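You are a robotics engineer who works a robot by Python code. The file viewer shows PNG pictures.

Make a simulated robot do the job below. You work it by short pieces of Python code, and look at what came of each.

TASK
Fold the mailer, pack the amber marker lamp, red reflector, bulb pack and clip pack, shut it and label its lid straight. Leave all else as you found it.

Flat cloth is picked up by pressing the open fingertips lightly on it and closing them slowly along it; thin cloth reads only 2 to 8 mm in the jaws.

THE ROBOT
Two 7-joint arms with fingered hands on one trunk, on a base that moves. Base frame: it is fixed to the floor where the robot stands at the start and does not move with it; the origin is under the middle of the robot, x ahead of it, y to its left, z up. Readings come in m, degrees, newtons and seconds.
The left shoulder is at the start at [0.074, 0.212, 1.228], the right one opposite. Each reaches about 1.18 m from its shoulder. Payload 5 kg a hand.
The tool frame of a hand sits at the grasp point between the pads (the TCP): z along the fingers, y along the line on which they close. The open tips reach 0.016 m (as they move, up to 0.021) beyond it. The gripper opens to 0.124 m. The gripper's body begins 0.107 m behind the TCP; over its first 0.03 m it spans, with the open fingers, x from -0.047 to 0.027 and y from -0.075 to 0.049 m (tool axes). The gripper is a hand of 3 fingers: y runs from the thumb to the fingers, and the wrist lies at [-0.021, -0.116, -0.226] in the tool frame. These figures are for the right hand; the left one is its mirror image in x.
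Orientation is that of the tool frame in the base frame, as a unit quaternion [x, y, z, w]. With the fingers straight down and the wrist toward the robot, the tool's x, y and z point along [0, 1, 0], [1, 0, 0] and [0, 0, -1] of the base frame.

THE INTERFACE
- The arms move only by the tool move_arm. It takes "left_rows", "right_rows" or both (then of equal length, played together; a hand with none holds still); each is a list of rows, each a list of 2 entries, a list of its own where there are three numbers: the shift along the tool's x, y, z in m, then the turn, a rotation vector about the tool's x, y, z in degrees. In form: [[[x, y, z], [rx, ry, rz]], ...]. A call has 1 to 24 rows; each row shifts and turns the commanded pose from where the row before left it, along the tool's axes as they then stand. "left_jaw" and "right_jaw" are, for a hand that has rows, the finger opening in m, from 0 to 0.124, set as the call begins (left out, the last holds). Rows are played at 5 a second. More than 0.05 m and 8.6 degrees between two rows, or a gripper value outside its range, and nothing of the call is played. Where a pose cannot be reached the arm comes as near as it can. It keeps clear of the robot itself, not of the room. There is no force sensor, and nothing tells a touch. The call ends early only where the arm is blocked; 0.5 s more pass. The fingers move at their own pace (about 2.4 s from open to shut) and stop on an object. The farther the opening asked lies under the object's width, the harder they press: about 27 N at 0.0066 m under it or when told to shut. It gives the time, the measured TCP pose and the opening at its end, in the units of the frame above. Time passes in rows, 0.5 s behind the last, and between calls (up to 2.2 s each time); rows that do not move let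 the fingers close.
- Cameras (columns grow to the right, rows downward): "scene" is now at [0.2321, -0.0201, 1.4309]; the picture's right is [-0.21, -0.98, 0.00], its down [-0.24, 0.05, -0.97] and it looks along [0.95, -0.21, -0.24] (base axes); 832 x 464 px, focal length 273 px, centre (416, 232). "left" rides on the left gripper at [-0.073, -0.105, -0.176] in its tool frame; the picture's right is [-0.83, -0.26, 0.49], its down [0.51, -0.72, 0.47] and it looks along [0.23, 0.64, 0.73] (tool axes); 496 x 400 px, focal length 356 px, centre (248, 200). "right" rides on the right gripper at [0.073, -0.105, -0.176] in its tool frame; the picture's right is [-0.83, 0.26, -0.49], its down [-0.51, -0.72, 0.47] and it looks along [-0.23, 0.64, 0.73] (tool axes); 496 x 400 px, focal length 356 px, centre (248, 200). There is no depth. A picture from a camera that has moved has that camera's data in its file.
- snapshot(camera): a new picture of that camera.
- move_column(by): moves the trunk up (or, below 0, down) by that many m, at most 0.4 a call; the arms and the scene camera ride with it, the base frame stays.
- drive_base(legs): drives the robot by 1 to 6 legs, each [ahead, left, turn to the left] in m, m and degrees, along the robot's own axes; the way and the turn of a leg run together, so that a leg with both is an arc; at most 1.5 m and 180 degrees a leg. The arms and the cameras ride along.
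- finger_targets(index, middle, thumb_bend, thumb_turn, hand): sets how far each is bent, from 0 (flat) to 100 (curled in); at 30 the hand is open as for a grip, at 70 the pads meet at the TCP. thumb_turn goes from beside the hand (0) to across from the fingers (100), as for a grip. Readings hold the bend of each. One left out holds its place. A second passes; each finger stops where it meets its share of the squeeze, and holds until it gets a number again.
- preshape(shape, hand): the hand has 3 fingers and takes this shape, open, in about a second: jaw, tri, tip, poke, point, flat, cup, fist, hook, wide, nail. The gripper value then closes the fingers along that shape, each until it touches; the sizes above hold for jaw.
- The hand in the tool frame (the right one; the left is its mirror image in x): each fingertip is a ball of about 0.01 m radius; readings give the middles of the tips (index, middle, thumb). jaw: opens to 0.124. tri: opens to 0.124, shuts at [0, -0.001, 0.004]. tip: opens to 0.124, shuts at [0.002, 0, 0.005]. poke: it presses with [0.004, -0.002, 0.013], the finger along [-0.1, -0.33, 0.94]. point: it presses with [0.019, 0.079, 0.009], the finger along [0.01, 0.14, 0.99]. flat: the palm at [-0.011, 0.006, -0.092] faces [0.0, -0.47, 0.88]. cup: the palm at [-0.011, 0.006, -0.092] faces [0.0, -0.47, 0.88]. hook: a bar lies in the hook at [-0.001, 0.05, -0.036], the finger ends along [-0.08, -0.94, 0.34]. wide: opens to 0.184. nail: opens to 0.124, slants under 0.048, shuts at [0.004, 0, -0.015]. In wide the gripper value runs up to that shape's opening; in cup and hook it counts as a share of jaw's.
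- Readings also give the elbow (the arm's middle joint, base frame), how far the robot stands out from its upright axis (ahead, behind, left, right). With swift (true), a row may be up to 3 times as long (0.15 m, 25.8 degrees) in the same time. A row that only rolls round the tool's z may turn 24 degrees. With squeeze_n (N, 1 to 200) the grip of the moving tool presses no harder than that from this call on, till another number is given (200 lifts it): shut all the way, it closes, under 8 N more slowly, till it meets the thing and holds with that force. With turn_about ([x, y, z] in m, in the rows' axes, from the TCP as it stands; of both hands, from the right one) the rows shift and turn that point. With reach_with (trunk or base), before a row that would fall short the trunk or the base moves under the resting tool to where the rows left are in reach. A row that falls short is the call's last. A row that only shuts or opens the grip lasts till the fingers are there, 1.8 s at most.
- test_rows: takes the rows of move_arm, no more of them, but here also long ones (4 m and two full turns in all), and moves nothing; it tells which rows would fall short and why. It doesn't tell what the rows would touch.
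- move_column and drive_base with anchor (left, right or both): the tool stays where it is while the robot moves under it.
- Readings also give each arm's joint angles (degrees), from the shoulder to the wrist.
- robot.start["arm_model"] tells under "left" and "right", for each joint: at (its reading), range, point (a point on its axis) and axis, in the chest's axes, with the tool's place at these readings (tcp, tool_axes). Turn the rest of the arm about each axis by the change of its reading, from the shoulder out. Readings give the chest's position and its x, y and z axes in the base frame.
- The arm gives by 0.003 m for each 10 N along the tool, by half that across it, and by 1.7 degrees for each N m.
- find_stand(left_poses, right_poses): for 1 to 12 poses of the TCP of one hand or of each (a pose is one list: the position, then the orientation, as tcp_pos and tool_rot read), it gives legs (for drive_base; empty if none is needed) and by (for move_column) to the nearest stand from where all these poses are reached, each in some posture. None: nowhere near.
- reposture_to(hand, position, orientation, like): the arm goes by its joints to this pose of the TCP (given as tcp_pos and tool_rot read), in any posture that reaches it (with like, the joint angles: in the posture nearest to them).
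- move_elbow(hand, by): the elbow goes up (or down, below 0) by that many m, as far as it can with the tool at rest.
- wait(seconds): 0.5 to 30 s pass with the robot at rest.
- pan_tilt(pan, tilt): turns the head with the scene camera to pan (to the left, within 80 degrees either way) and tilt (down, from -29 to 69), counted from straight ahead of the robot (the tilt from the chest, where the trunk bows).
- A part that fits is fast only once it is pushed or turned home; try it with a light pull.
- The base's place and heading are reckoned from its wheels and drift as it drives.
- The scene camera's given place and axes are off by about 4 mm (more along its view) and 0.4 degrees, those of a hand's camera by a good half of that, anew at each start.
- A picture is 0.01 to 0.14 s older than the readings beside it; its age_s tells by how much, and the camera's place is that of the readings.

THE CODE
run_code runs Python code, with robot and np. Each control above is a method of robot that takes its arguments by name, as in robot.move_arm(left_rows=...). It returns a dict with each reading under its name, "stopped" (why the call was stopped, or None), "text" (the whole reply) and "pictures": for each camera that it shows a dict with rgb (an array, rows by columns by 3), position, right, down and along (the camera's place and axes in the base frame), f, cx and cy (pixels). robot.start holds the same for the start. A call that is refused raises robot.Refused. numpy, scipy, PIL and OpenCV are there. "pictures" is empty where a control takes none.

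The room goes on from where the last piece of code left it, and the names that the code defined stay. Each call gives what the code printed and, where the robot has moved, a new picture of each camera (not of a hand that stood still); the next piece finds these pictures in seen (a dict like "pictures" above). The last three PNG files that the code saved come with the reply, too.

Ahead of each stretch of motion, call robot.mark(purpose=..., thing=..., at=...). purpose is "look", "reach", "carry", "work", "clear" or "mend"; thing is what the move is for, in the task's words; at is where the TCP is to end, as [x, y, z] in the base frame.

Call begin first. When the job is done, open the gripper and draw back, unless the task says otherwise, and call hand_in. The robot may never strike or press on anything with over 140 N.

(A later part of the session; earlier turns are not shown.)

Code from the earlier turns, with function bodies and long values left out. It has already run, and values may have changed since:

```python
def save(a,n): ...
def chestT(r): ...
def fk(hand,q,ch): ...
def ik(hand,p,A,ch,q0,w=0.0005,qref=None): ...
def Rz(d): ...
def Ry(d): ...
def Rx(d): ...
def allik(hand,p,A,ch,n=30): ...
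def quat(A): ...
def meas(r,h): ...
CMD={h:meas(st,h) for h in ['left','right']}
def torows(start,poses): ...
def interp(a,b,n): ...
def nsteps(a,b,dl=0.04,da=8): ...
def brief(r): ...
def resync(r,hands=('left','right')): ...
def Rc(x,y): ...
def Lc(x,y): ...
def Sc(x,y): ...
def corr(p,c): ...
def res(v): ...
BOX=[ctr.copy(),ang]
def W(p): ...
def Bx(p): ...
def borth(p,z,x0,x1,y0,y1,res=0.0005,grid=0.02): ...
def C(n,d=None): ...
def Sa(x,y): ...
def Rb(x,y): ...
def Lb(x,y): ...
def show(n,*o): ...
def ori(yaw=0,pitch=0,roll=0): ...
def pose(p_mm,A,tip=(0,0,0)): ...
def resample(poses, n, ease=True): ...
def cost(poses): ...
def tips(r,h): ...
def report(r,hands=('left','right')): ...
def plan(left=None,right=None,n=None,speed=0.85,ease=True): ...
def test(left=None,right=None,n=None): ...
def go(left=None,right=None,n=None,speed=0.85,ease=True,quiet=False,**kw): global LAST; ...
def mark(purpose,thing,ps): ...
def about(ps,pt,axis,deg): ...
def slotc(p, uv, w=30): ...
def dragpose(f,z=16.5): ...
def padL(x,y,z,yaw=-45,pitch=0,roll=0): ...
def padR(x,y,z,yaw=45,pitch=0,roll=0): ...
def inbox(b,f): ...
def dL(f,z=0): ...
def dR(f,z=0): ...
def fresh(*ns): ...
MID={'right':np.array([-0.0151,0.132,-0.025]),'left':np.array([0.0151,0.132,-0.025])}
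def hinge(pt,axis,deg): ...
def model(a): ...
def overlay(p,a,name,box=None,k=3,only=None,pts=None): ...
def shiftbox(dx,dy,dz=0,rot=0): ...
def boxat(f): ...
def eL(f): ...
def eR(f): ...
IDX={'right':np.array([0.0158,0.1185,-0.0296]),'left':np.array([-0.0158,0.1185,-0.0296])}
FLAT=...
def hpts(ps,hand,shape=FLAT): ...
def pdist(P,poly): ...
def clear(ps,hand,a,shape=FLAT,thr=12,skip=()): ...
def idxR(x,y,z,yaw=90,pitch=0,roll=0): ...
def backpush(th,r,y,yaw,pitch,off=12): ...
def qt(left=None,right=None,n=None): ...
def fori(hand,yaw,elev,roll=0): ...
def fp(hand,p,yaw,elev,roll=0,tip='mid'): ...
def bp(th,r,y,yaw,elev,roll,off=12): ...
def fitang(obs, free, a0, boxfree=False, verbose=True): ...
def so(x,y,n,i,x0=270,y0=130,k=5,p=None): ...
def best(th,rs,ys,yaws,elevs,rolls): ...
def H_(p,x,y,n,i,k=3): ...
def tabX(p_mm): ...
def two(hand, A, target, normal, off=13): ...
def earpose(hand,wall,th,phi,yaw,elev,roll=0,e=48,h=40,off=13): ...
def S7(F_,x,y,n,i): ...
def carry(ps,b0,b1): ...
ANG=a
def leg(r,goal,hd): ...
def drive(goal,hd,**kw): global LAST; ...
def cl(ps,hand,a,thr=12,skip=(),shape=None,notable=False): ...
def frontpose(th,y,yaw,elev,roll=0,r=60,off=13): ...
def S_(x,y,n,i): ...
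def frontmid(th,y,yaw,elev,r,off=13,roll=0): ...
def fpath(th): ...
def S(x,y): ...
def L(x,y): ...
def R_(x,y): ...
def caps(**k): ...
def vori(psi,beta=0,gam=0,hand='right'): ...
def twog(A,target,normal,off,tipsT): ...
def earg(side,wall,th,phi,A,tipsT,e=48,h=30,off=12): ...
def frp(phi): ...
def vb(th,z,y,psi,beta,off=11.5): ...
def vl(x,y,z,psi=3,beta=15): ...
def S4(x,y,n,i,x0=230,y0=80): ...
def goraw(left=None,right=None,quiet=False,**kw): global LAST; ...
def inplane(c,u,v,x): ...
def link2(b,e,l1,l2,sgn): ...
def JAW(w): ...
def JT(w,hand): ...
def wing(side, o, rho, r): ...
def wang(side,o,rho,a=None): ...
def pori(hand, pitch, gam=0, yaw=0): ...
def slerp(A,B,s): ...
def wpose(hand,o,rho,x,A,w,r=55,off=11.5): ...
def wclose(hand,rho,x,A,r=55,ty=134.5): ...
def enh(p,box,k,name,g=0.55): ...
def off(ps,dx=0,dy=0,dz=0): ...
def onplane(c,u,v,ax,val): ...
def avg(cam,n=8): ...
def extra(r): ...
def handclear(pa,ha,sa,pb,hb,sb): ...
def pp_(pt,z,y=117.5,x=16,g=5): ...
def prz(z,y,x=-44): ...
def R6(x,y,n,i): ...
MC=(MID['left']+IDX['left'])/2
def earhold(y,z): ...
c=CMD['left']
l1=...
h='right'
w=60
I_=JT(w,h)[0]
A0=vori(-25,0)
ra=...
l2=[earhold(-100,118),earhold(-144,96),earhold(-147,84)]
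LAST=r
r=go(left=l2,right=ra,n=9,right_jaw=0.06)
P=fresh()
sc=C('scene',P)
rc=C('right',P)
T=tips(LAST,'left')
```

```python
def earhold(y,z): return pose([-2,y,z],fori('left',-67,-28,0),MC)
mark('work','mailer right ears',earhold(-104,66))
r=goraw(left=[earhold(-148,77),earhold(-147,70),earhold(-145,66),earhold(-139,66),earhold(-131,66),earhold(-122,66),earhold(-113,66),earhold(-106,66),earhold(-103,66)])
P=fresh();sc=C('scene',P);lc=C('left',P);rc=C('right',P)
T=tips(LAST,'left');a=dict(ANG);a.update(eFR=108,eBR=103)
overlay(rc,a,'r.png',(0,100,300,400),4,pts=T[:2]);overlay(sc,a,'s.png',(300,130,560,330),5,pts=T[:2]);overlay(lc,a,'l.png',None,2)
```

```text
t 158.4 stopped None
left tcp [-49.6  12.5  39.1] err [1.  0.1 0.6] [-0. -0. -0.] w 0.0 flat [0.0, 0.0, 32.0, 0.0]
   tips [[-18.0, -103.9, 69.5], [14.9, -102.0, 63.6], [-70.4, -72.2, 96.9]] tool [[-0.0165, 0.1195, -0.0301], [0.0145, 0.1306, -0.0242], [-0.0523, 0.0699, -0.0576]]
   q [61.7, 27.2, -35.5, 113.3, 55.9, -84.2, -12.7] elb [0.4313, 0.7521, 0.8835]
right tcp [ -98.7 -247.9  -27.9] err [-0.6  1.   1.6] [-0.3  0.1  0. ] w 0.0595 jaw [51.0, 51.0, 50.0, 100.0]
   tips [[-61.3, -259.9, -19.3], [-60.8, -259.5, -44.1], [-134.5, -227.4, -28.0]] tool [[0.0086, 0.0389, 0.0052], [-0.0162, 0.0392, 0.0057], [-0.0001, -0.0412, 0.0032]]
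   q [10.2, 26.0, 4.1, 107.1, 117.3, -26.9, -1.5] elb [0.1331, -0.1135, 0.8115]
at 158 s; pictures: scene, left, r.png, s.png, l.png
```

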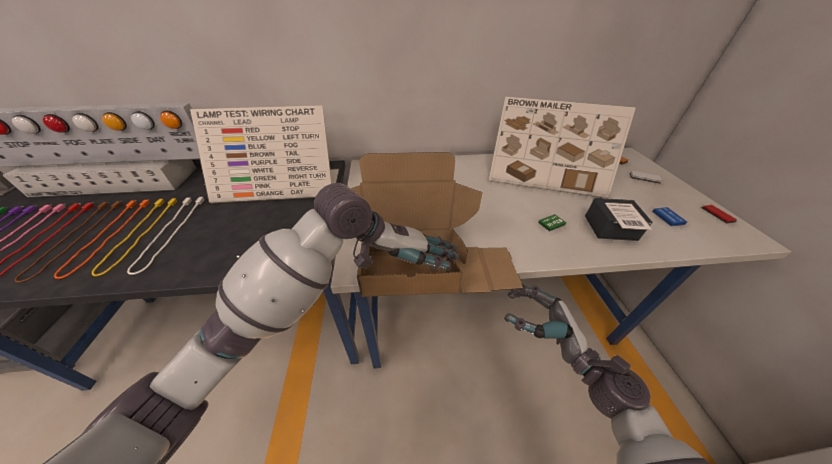

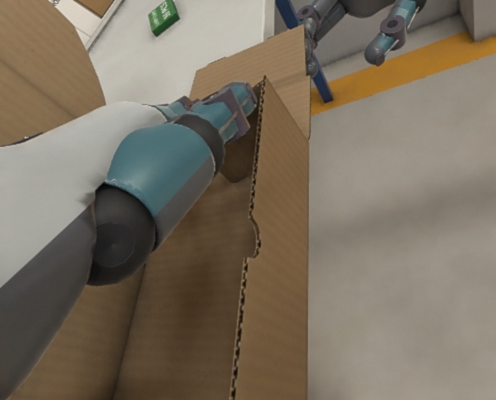

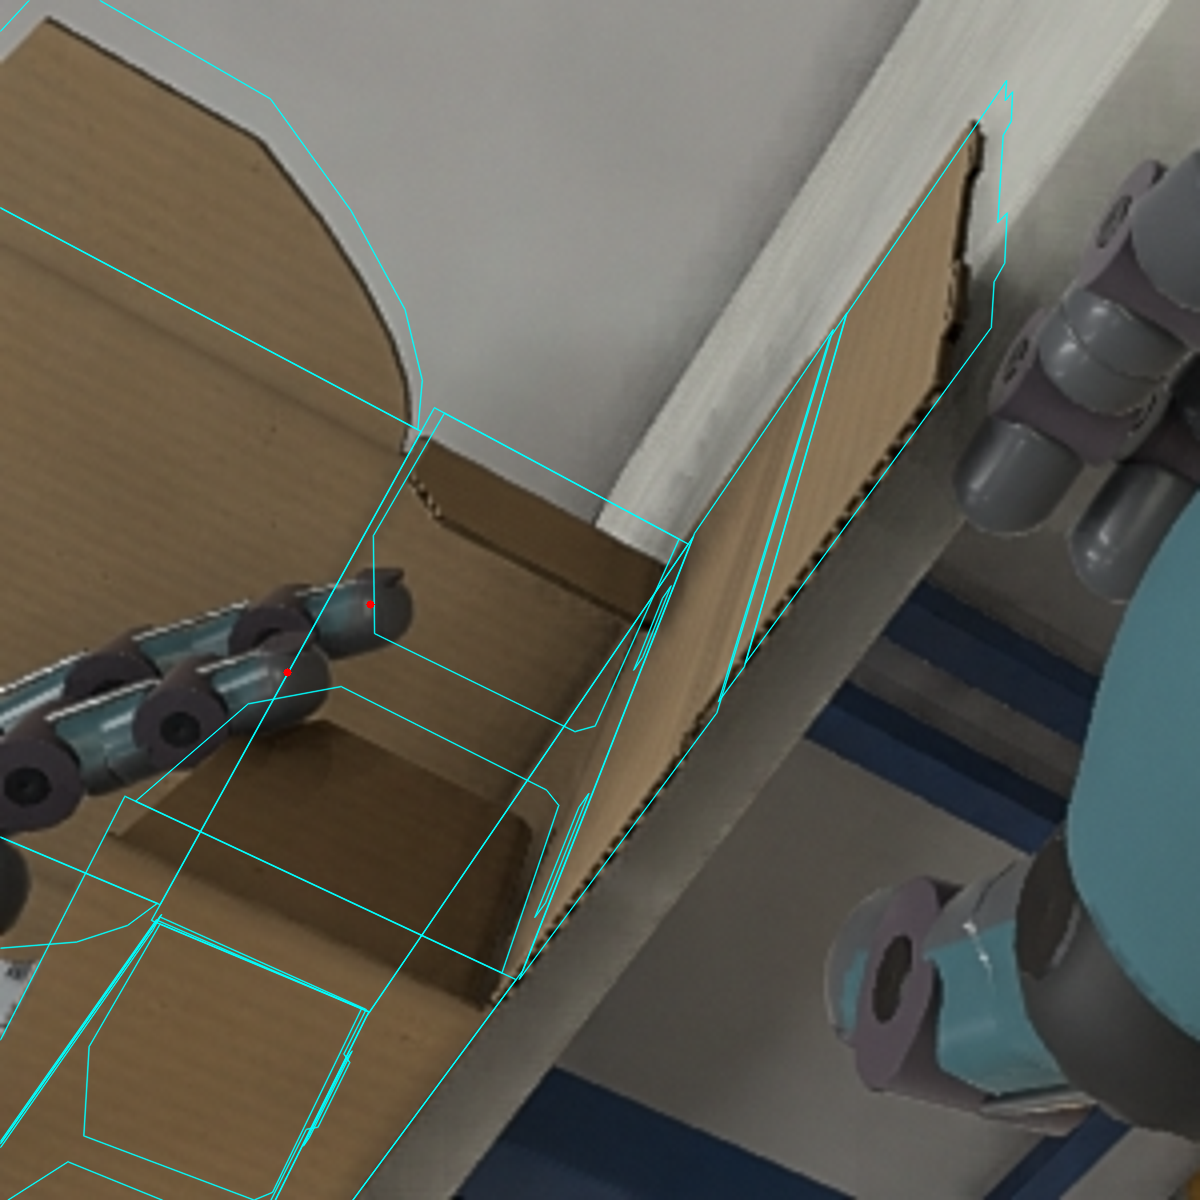

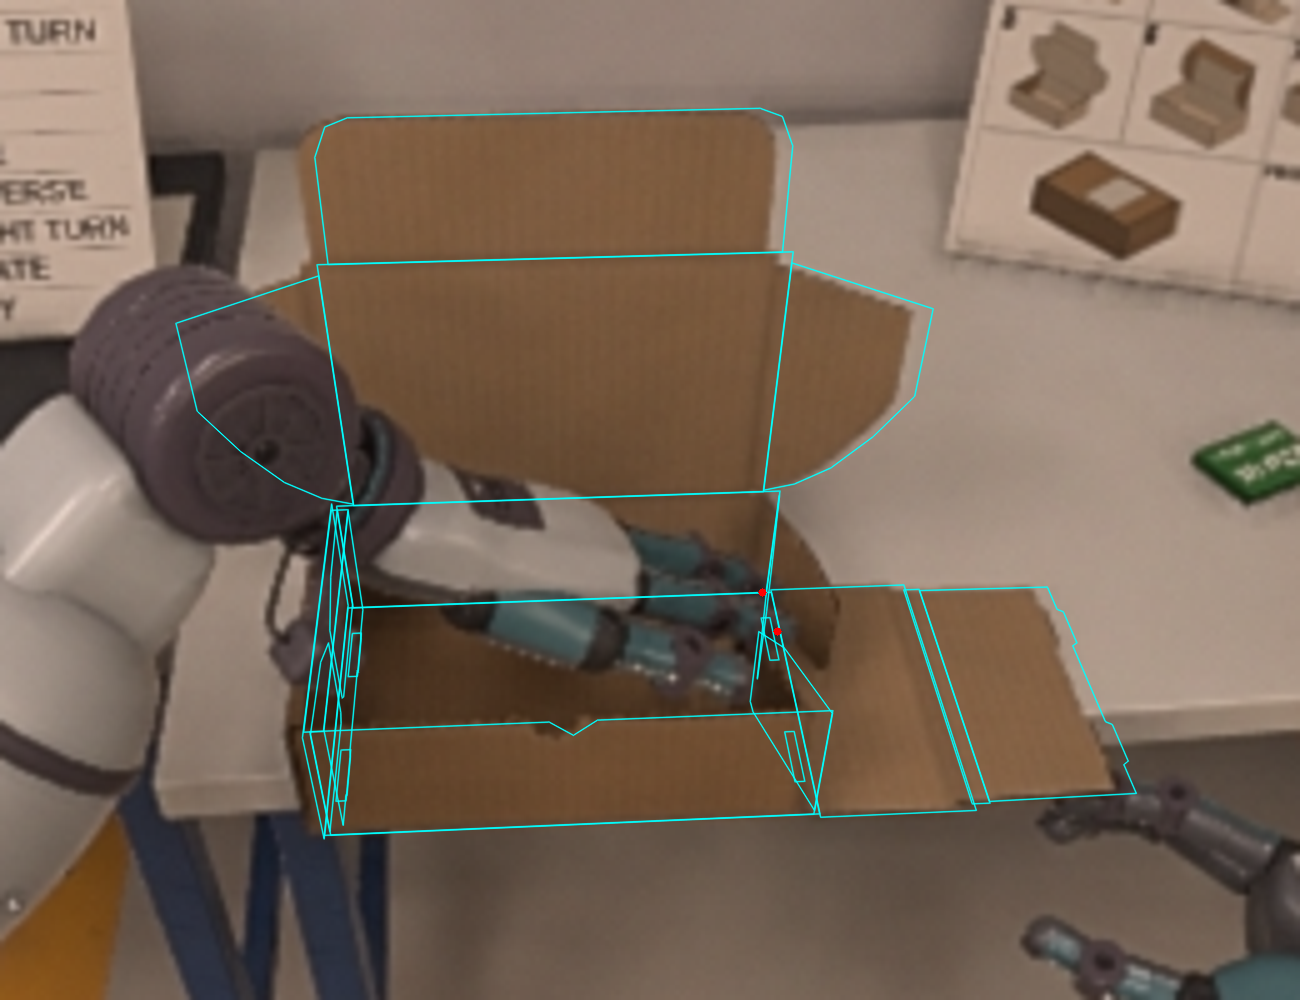

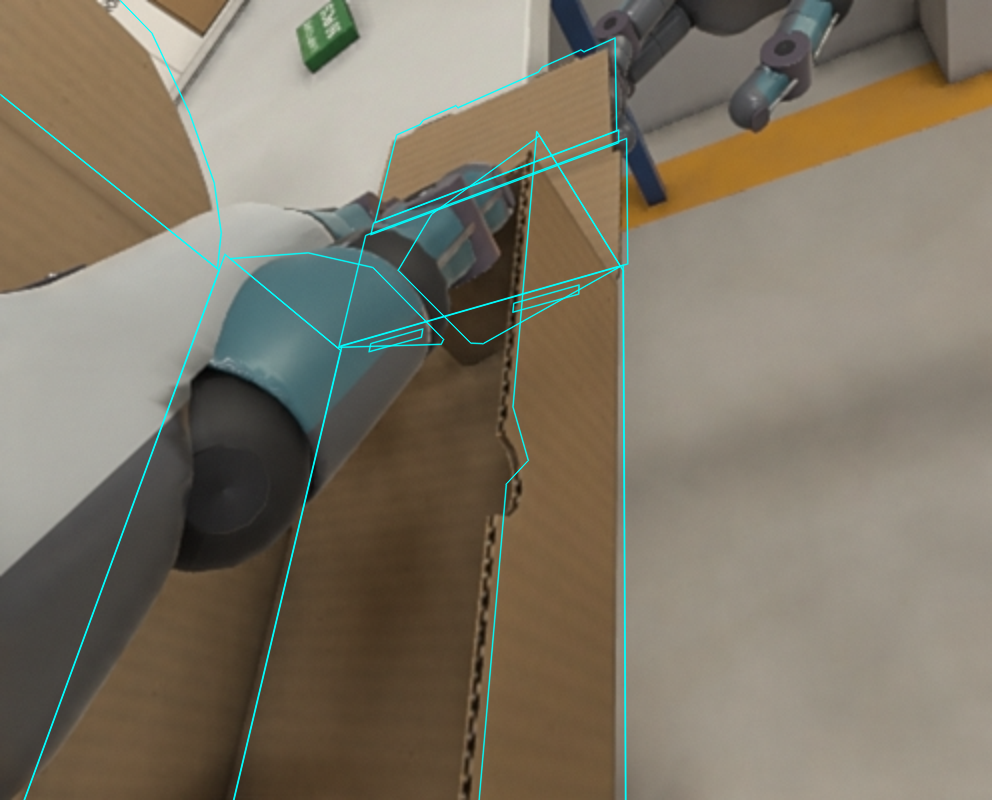

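```python
def R4(x,y,n,i): return (rc,x/4,100+y/4,n,i)
def S5(x,y,n,i): return (sc,300+x/5,130+y/5,n,i)
obs=[R4(112,833,'front',5),R4(487,1008,'front',6),R4(420,436,'back',2),R4(325,720,'eFR',3),R4(438,517,'eBR',3),R4(975,122,'iR',10),R4(940,388,'iR',1),
     S5(1113,790,'iR',1),S5(1033,590,'iR',10),S5(308,835,'front',0),S5(838,600,'eBR',3),H_(lc,530,152,'front',5,2),H_(lc,492,515,'front',2,2),H_(lc,612,47,'iR',1,2)]
a2,b2=fitang(obs,['eFR','eBR','front'],a,True)
BOX[:]=b2;ANG.update(eFR=a2['eFR'],eBR=a2['eBR'])
report(LAST)
```

```text
{'eFR': np.float64(109.7), 'eBR': np.float64(65.5), 'front': np.float64(92.1), 'dx': np.float64(0.2), 'dy': np.float64(10.2), 'rot': np.float64(-0.2)} res [-0.3 -1.8  1.4  0.7 -0.2 -0.6  0.6  0.4  0.9  0.2  2.  -1.9  3.2 -1.9  0.6  1.  -0.5 -0.4  0.2 -0.1 -0.8  0.4  0.3  0.7  1.9  4.6  1.9  0.9]
t 158.4 stopped None
left tcp [-49.8   2.1  39.1] err [1.  0.1 0.6] [-0. -0. -0.] w 0.0 flat [0.0, 0.0, 32.0, 0.0]
   tips [[-17.8, -114.1, 69.5], [15.0, -112.1, 63.6], [-70.3, -82.6, 96.9]] tool [[-0.0165, 0.1195, -0.0301], [0.0145, 0.1306, -0.0242], [-0.0523, 0.0699, -0.0576]]
   q [61.7, 27.2, -35.5, 113.3, 55.9, -84.2, -12.7] elb [0.4313, 0.7521, 0.8835]
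right tcp [ -98.  -258.4  -27.9] err [-0.6  1.   1.6] [-0.3  0.1  0. ] w 0.0595 jaw [51.0, 51.0, 50.0, 100.0]
   tips [[-60.6, -270.2, -19.3], [-60.1, -269.8, -44.1], [-134.0, -238.0, -28.0]] tool [[0.0086, 0.0389, 0.0052], [-0.0162, 0.0392, 0.0057], [-0.0001, -0.0412, 0.0032]]
   q [10.2, 26.0, 4.1, 107.1, 117.3, -26.9, -1.5] elb [0.1331, -0.1135, 0.8115]
at 158 s; pictures: none, as the robot has not moved
```

```python
def MIX(wf,wt):
    J=JAW(wf);K=JAW(wt)
    for k in ('th0','th1','th2'): J[k]=K[k]
    return J
TH=JT(36,'left')[2];print(TH)
Ah=pori('left',16,15)
def thp(z,y=-50,x=-1): return pose([x,y,z],Ah,TH)
a=dict(ANG);a.update(eFR=70)
for wf in (184,150,124,80,50):
    J=MIX(wf,36);p=thp(13)
    print(wf,[(Bx(p[0]+p[1]@t)*1000).round().tolist() for t in JT(wf,'left')[:2]],cl(p,'left',a,shape=J,thr=14,skip=('base',),notable=True))
for o in (70,78,84,90): print(o,cl(thp(13),'left',wang('R',o,0.36*o,a),shape=MIX(50,36),thr=14,skip=('base','eFR','eBR'),notable=True))
c=CMD['left']
up=[off(c,0,-2,22),(off(c,5,-25,62)[0],slerp(c[1],Ah,.3)),thp(112)]
for p in resample([c]+up,5): print(cl(p,'left',a,thr=14))
print(cl(thp(112),'left',a,shape=MIX(184,124),thr=30))
print(qt(left=up+[thp(0)]))
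```

```text
[-0.         -0.029       0.00306452]
184 [[-15.0, -171.0, 67.0], [9.0, -169.0, 73.0]] []
150 [[-11.0, -158.0, 48.0], [13.0, -157.0, 55.0]] [(-2, 'mid2', 'eBR'), (0, 'idx1', 'eFR'), (0, 'idx2', 'eFR'), (6, 'mid1', 'eBR'), (9, 'idx0', 'eFR'), (12, 'mid2', 'eFR')]
124 [[-9.0, -148.0, 38.0], [15.0, -146.0, 44.0]] [(-11, 'idx1', 'eFR'), (-10, 'mid2', 'eBR'), (-9, 'idx2', 'eFR'), (-7, 'mid1', 'eBR'), (2, 'idx0', 'eFR'), (7, 'mid1', 'eFR')]
80 [[-9.0, -127.0, 32.0], [15.0, -125.0, 38.0]] [(-2, 'idx1', 'eFR'), (0, 'idx0', 'eFR'), (3, 'idx2', 'eFR'), (7, 'mid1', 'eBR'), (7, 'mid2', 'eBR'), (9, 'mid1', 'eFR')]
50 [[-9.0, -112.0, 27.0], [15.0, -111.0, 33.0]] [(2, 'idx0', 'eFR'), (2, 'idx1', 'eFR')]
70 [(8, 'idx2', 'oR'), (9, 'mid0', 'iR'), (9, 'mid0', 'sR'), (9, 'mid1', 'iR'), (9, 'mid1', 'sR'), (10, 'mid0', 'oR')]
78 [(-3, 'mid0', 'sR'), (-3, 'mid1', 'sR'), (-2, 'mid0', 'iR'), (-2, 'mid1', 'iR'), (-1, 'mid0', 'oR'), (-1, 'mid1', 'oR')]
84 [(-11, 'mid0', 'sR'), (-11, 'mid1', 'sR'), (-9, 'mid0', 'iR'), (-9, 'mid1', 'oR'), (-8, 'mid0', 'oR'), (-8, 'mid1', 'iR')]
90 [(-12, 'idx1', 'oR'), (-12, 'mid0', 'iR'), (-12, 'mid1', 'oR'), (-11, 'idx0', 'oR'), (-11, 'idx0', 'sR'), (-10, 'idx1', 'sR')]
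[]
[]
[]
[]
[]
[]
(9, 'ok')
at 158 s; pictures: scene
```

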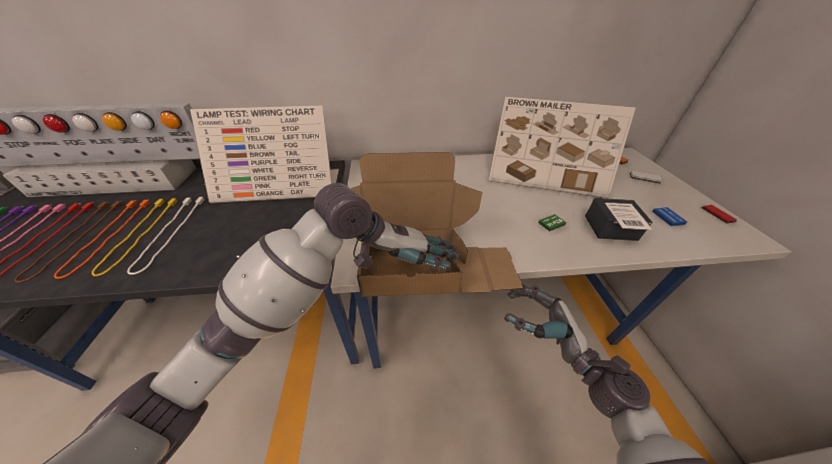

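```python
import inspect
F=fresh()
overlay(F['scene'],ANG,'s.png',box=(250,100,650,400),k=3)
overlay(F['left'],ANG,'l.png',k=2)
overlay(F['right'],ANG,'r.png',k=2)
print(Ah,TH); print(tips(LAST,'left').round(),tips(LAST,'right').round())
```

```text
[[ 0.94987525  0.11793882  0.2895297 ]
 [ 0.18931228 -0.95399921 -0.23247877]
 [ 0.24879283  0.27563736 -0.9285075 ]] [-0.         -0.029       0.00306452]
[[ -18. -114.   69.]
 [  15. -112.   64.]
 [ -70.  -83.   97.]] [[ -61. -270.  -19.]
 [ -60. -270.  -44.]
 [-134. -238.  -28.]]
at 158 s; pictures: s.png, l.png, r.png
```

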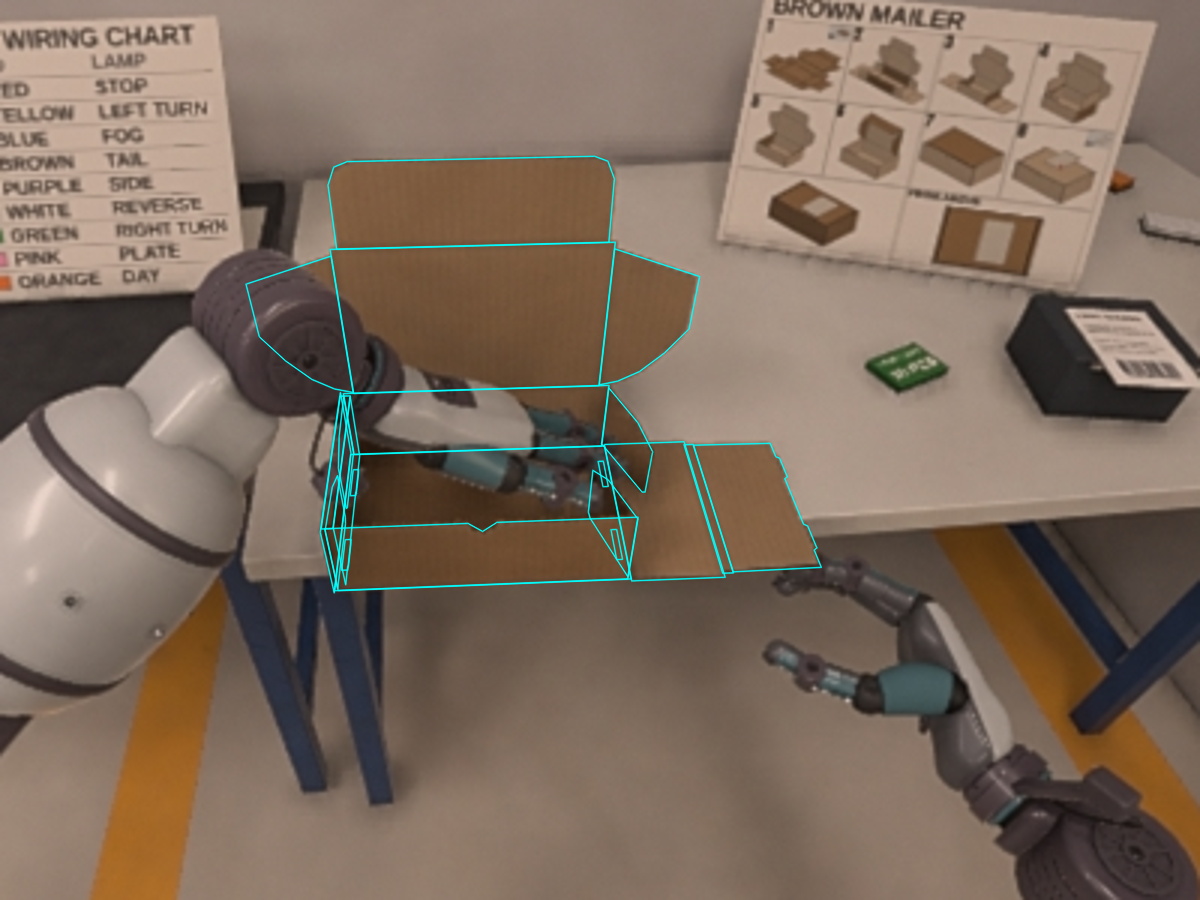

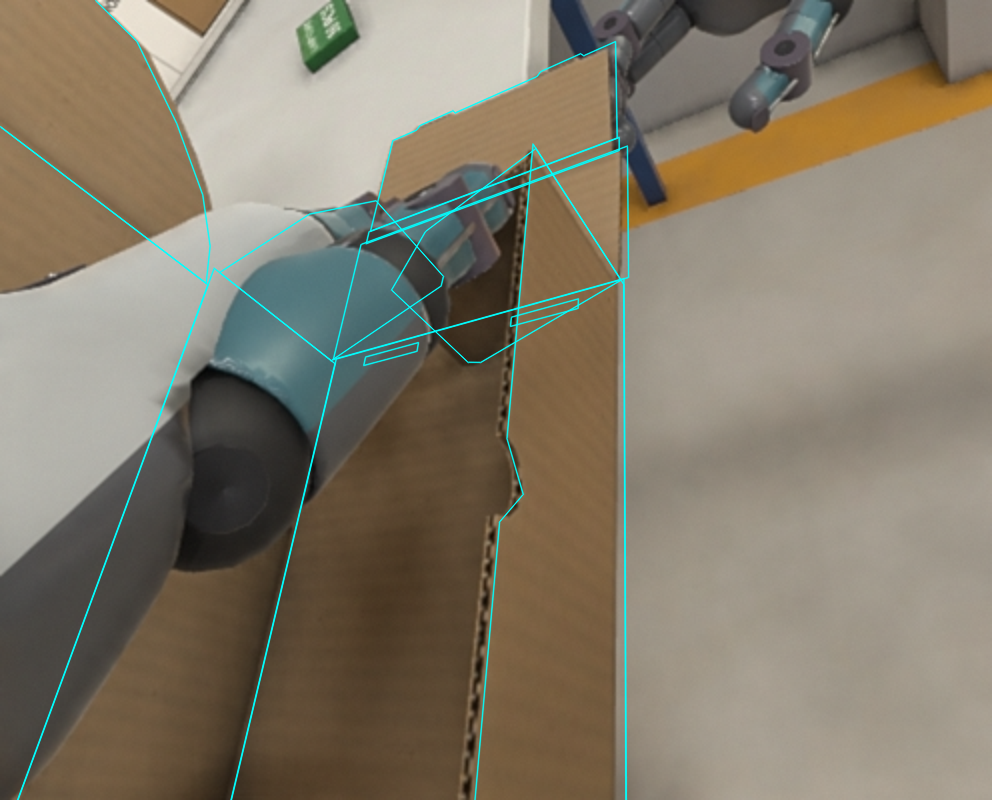

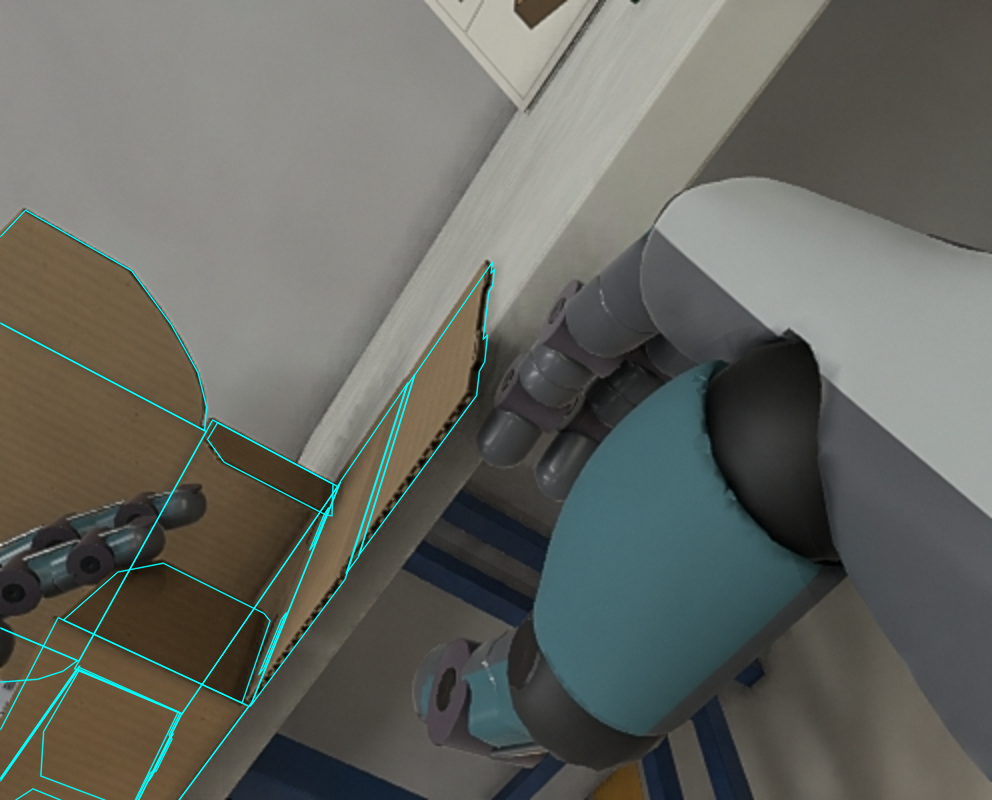

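```python
def show(ps,hand,w=None,T=None):
    T=T or JT(w,hand)
    return np.array([Bx(ps[0]+ps[1]@np.array(t))*1000 for t in T]).round().tolist()
c=CMD['left']
print([ (Bx(p[0])*1000).round().tolist() for p in up], (Bx(c[0])*1000).round())
a=dict(ANG);a['eFR']=70
for z in (112,80,50,13,0):
    p=thp(z); print(z,(Bx(p[0])*1000).round(), cl(p,'left',a,shape=MIX(124,38)))
print(FLAT); print(LAST['text'])
for w in (124,100,80,60,50,38,20,0): print(w,show(thp(5),'left',w))
```

```text
[[-51.0, 0.0, 60.0], [-46.0, -23.0, 100.0], [-2.0, -77.0, 123.0]] [-51.   2.  38.]
112 [ -2. -77. 123.] []
80 [ -2. -77.  91.] []
50 [ -2. -77.  61.] [(5, 'idx2', 'eFR'), (7, 'mid2', 'eBR')]
13 [ -2. -77.  24.] [(-11, 'idx1', 'eFR'), (-10, 'mid2', 'eBR'), (-9, 'idx2', 'eFR'), (-7, 'mid1', 'eBR'), (2, 'idx0', 'eFR'), (2, 'th2', 'base')]
0 [ -2. -77.  11.] [(-12, 'idx1', 'eFR'), (-11, 'th2', 'base'), (-10, 'mid2', 'eBR'), (-9, 'idx2', 'eFR'), (-9, 'mid1', 'eBR'), (-9, 'th2', 'table')]
{'mid': ([-0.015, 0.132, -0.025], [-0.014, 0.048, -0.07], 0.01, 0.012), 'idx': ([0.016, 0.1185, -0.0296], [0.012, 0.042, -0.071], 0.01, 0.012), 'thumb': ([0.051, 0.069, -0.057], [0.025, -0.035, -0.112], 0.012, 0.021), 'palmA': ([-0.017, 0.04, -0.075], [-0.019, -0.055, -0.15], 0.017, 0.022), 'palmB': ([0.012, 0.035, -0.078], [0.0, -0.055, -0.15], 0.016, 0.022), 'wrist': ([-0.021, -0.075, -0.172], [-0.021, -0.116, -0.226], 0.042, 0.058), 'cam': ([0.075, -0.108, -0.18], [0.078, -0.118, -0.192], 0.02, 0.02)}
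time_s: 158.4
left_tcp_pos: [0.7696, 0.3771, 0.8596]
left_tool_rot: [0.965, 0.261, 0.0, 0.001]
left_width: 0.0
left_shape: flat
left_bend: [0.0, 0.0, 32.0, 0.0]
left_fingertips: [[-0.0165, 0.1195, -0.0301], [0.0145, 0.1306, -0.0242], [-0.0523, 0.0699, -0.0576]]
left_joint angles: [61.7, 27.2, -35.5, 113.3, 55.9, -84.2, -12.7]
left_elbow: [0.4313, 0.7521, 0.8835]
right_tcp_pos: [0.7537, 0.1126, 0.7926]
right_tool_rot: [0.572, 0.415, 0.573, -0.416]
right_width: 0.0595
right_shape: jaw
right_bend: [51.0, 51.0, 50.0, 100.0]
right_fingertips: [[0.0086, 0.0389, 0.0052], [-0.0162, 0.0392, 0.0057], [-0.0001, -0.0412, 0.0032]]
right_joint angles: [10.2, 26.0, 4.1, 107.1, 117.3, -26.9, -1.5]
right_elbow: [0.1331, -0.1135, 0.8115]
left joints allow a turn about the tool's z of: [180.0, -130.0]
trunk travel left (down, up): [-0.423, 0.141]
robot x, y, heading: [0.1241, 0.3144, 4.5]
stands out: [0.733, 0.263, 0.503, 0.501]
chest position: [0.1821, 0.3164, 1.2386]
chest axes: [[0.8802, 0.0658, -0.4701], [-0.0745, 0.9972, 0.0001], [0.4688, 0.035, 0.8826]]
head pan, tilt: [0.1, 42.1]
124 [[-9.0, -148.0, 30.0], [15.0, -146.0, 36.0], [-1.0, -7.0, -6.0]]
100 [[-9.0, -136.0, 26.0], [15.0, -135.0, 33.0], [-1.0, -19.0, -3.0]]
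80 [[-9.0, -127.0, 24.0], [15.0, -125.0, 30.0], [-1.0, -29.0, -1.0]]
60 [[-9.0, -117.0, 21.0], [15.0, -116.0, 27.0], [-1.0, -38.0, 2.0]]
50 [[-9.0, -112.0, 19.0], [15.0, -111.0, 25.0], [-1.0, -43.0, 3.0]]
38 [[-9.0, -107.0, 18.0], [15.0, -105.0, 24.0], [-1.0, -49.0, 5.0]]
20 [[-9.0, -98.0, 15.0], [15.0, -96.0, 21.0], [-1.0, -58.0, 7.0]]
0 [[-9.0, -88.0, 12.0], [15.0, -87.0, 18.0], [-1.0, -67.0, 10.0]]
at 158 s; pictures: none, as the robot has not moved
```

```python
mark('mend','mailer right ears',thp(13))
r=go(left=up)
r=robot.finger_targets(hand='left',index=14,middle=16,thumb_bend=58,thumb_turn=100);LAST=r
print(r['left_bend'],r['left_fingertips'],tips(r,'left').round())
F=fresh()
a=dict(ANG);a['eFR']=70
overlay(F['scene'],a,'s.png',box=(250,100,650,400),k=3)
overlay(F['left'],a,'l.png',k=2)
overlay(F['right'],a,'r.png',k=2)
```

```text
rows 6
t 160.2 stopped None
left tcp [ -1.  -77.7 121.2] err [ 0.8 -0.7 -1.6] [-0.1 -0.1 -0.1] w 0.0 flat [0.0, 0.0, 32.0, 0.0]
   tips [[-24.6, -185.6, 178.3], [6.9, -195.6, 183.6], [-66.3, -133.2, 181.2]] tool [[-0.0165, 0.1195, -0.0301], [0.0145, 0.1306, -0.0242], [-0.0523, 0.0699, -0.0576]]
   q [67.0, 22.2, -34.1, 108.4, 67.2, -73.3, -38.8] elb [0.4774, 0.7148, 0.898]
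[14.0, 15.0, 83.0, 18.0] [[-0.0117, 0.0991, -0.0112], [0.0154, 0.1037, -0.003], [-0.0728, 0.0478, -0.0529]] [[ -15. -171.  156.]
 [  13. -175.  156.]
 [ -85. -115.  165.]]
at 161 s; pictures: scene, left, s.png, l.png, r.png
```

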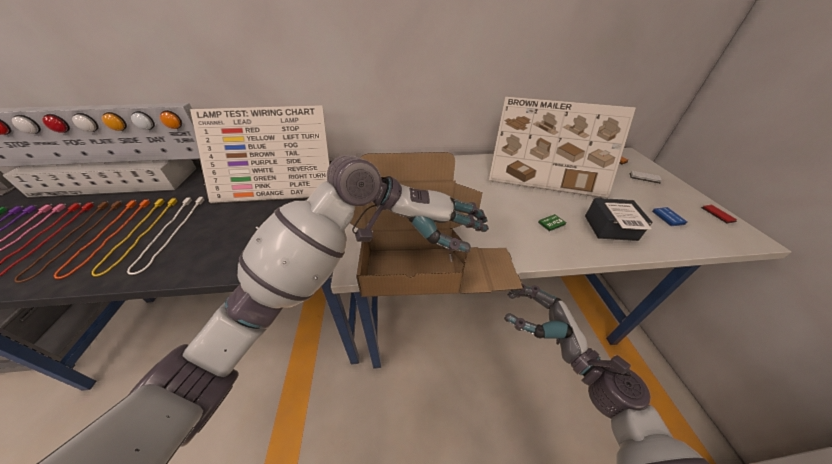

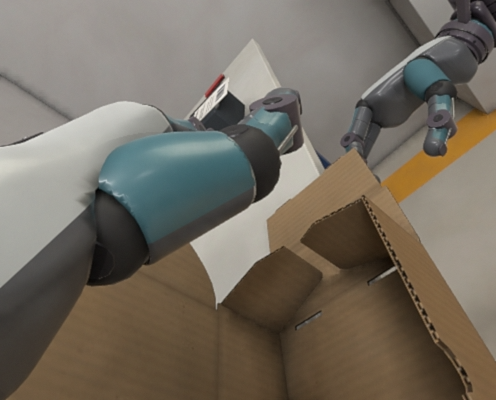

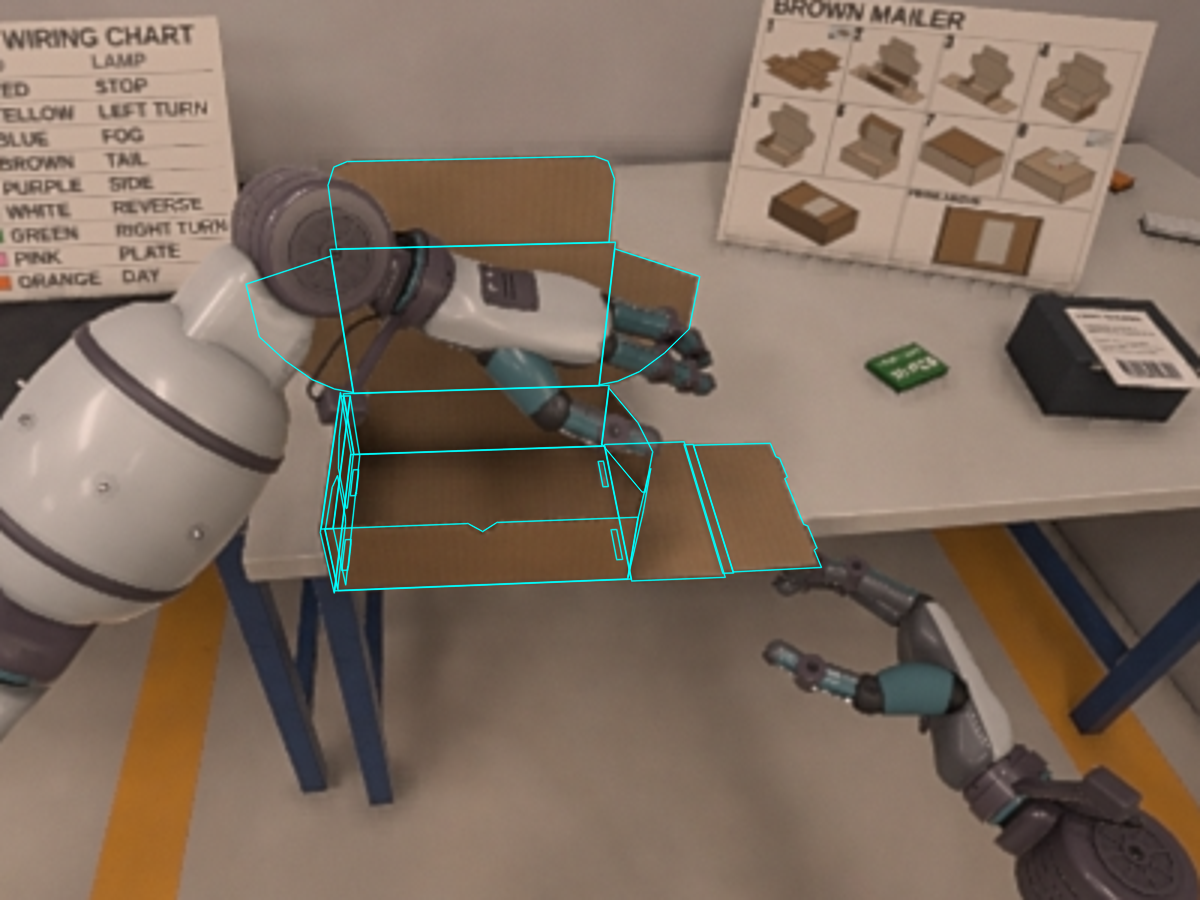

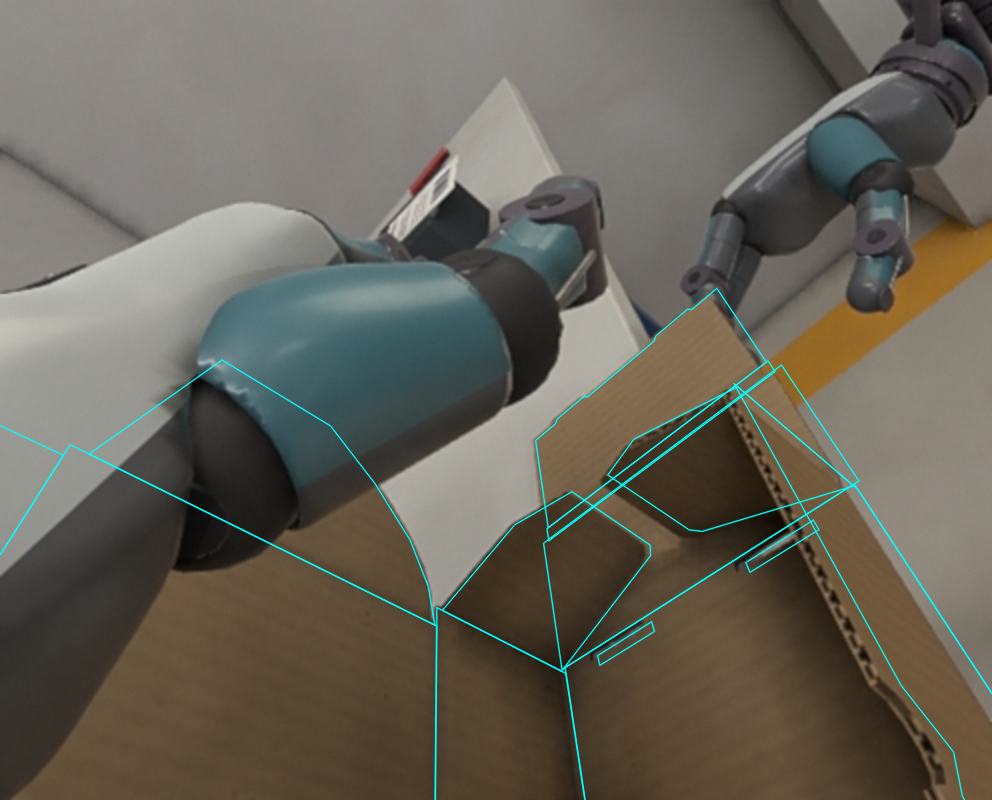

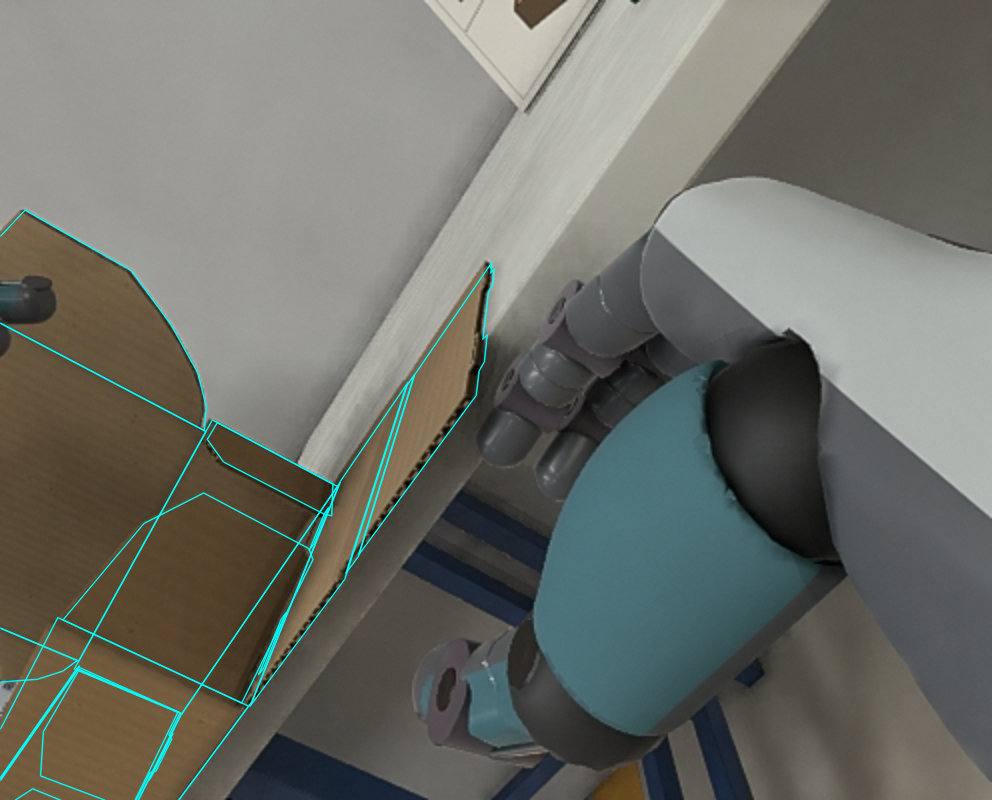

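```python
r=robot.wait(seconds=0.5);LAST=r
print(r['time_s'],r['left_bend'],r['left_fingertips'],tips(r,'left').round())
```

```text
161.9 [14.0, 16.0, 84.0, 27.0] [[-0.0126, 0.0992, -0.0113], [0.0158, 0.1016, -0.0017], [-0.0833, 0.0202, -0.038]] [[ -16. -171.  156.]
 [  14. -174.  155.]
 [ -91.  -93.  141.]]
at 162 s; pictures: scene, left
```

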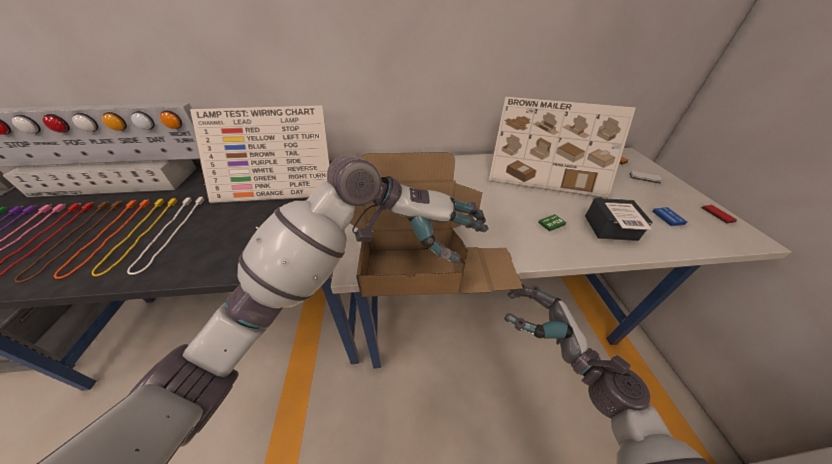

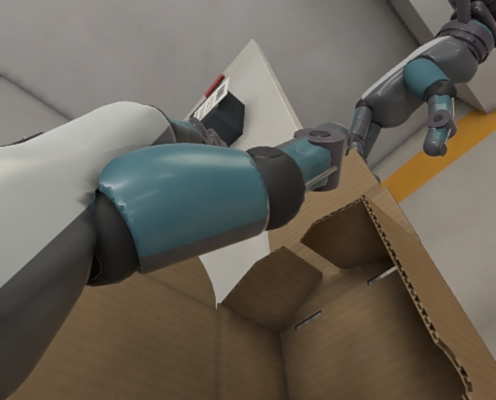

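```python
for i in range(3):
    r=robot.wait(seconds=1.5);LAST=r
    print(r['time_s'],r['left_bend'],r['left_fingertips'],tips(r,'left').round().tolist())
    if r['left_bend'][3]>97: break
```

```text
163.4 [14.0, 16.0, 60.0, 32.0] [[-0.0126, 0.0992, -0.0113], [0.0158, 0.1016, -0.0017], [-0.0896, -0.0257, -0.0263]] [[-16.0, -171.0, 156.0], [14.0, -174.0, 155.0], [-95.0, -53.0, 116.0]]
164.9 [14.0, 16.0, 39.0, 34.0] [[-0.0126, 0.0992, -0.0113], [0.0158, 0.1016, -0.0017], [-0.084, -0.0324, -0.0215]] [[-16.0, -171.0, 156.0], [14.0, -174.0, 155.0], [-88.0, -47.0, 111.0]]
166.4 [14.0, 16.0, 39.0, 39.0] [[-0.0126, 0.0992, -0.0113], [0.0158, 0.1016, -0.0017], [-0.0766, -0.0344, -0.0157]] [[-16.0, -171.0, 156.0], [14.0, -174.0, 155.0], [-79.0, -46.0, 107.0]]
at 166 s; pictures: scene, left
```

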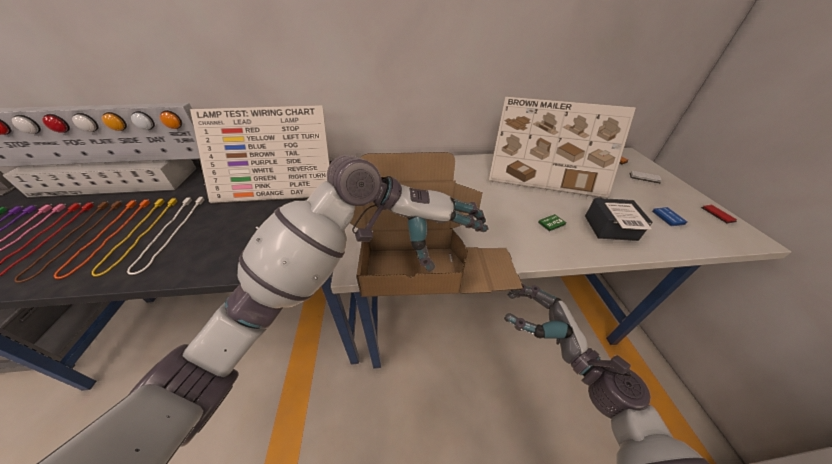

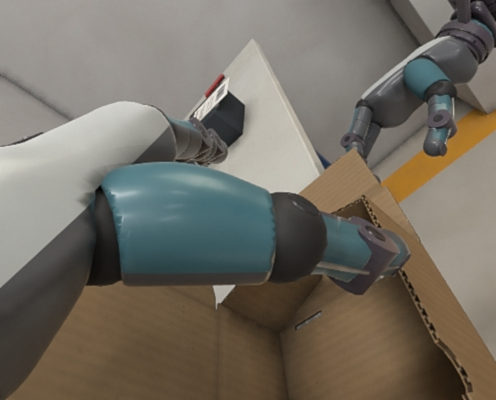

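```python
r=robot.preshape(shape='jaw',hand='left');LAST=r
print(r['time_s'],r['left_bend'],r['left_fingertips'],tips(r,'left').round().tolist())
r=robot.finger_targets(hand='left',index=14,middle=16,thumb_bend=58);LAST=r
print(r['time_s'],r['left_bend'],r['left_fingertips'],tips(r,'left').round().tolist())
```

```text
167.3 [30.0, 30.0, 32.0, 96.0] [[-0.0091, 0.0723, 0.0048], [0.0154, 0.072, 0.0061], [-0.0033, -0.0734, 0.0026]] [[-8.0, -149.0, 134.0], [16.0, -147.0, 139.0], [-4.0, -8.0, 97.0]]
168.6 [18.0, 16.0, 33.0, 97.0] [[-0.0119, 0.0922, -0.0063], [0.0153, 0.1015, -0.0018], [-0.0029, -0.0526, 0.0059]] [[-14.0, -165.0, 149.0], [14.0, -174.0, 155.0], [-3.0, -29.0, 100.0]]
at 169 s; pictures: scene
```

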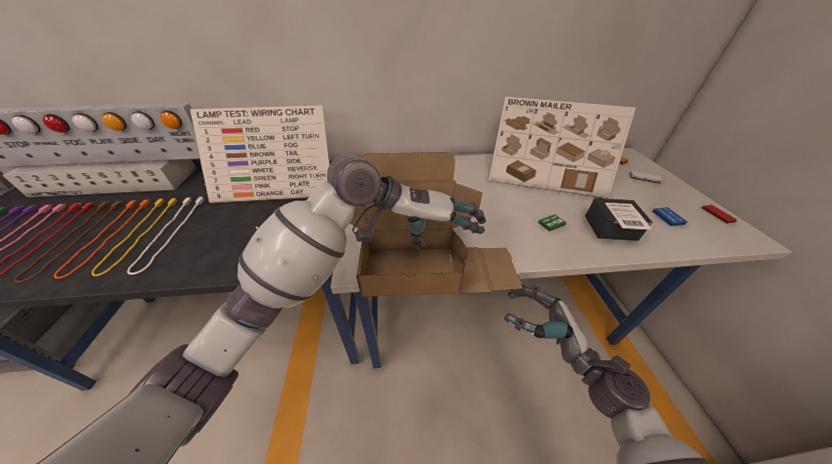

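```python
mark('reach','mailer base and right ears',thp(13))
r=go(left=[thp(45,x=-2)],n=5)
F=fresh()
a=dict(ANG);a['eFR']=67
overlay(F['scene'],a,'s.png',box=(250,100,650,400),k=3)
overlay(F['left'],a,'l.png',k=2)
overlay(F['right'],a,'r.png',k=2)
```

```text
rows 5
t 170.0 stopped None
left tcp [ -4.  -76.4  55.3] err [-1.2  0.7 -0.5] [ 0.  -0.  -0.2] w 0.1437 fingers [13.0, 16.0, 13.0, 100.0]
   tips [[-18.0, -170.8, 90.0], [11.0, -170.6, 89.6], [-6.0, -22.5, 33.5]] tool [[-0.012, 0.1003, -0.0107], [0.016, 0.1001, -0.0029], [-0.0034, -0.0578, 0.0054]]
   q [61.9, 22.3, -34.9, 106.1, 65.6, -69.1, -43.9] elb [0.4476, 0.712, 0.8739]
at 170 s; pictures: scene, left, s.png, l.png, r.png
```

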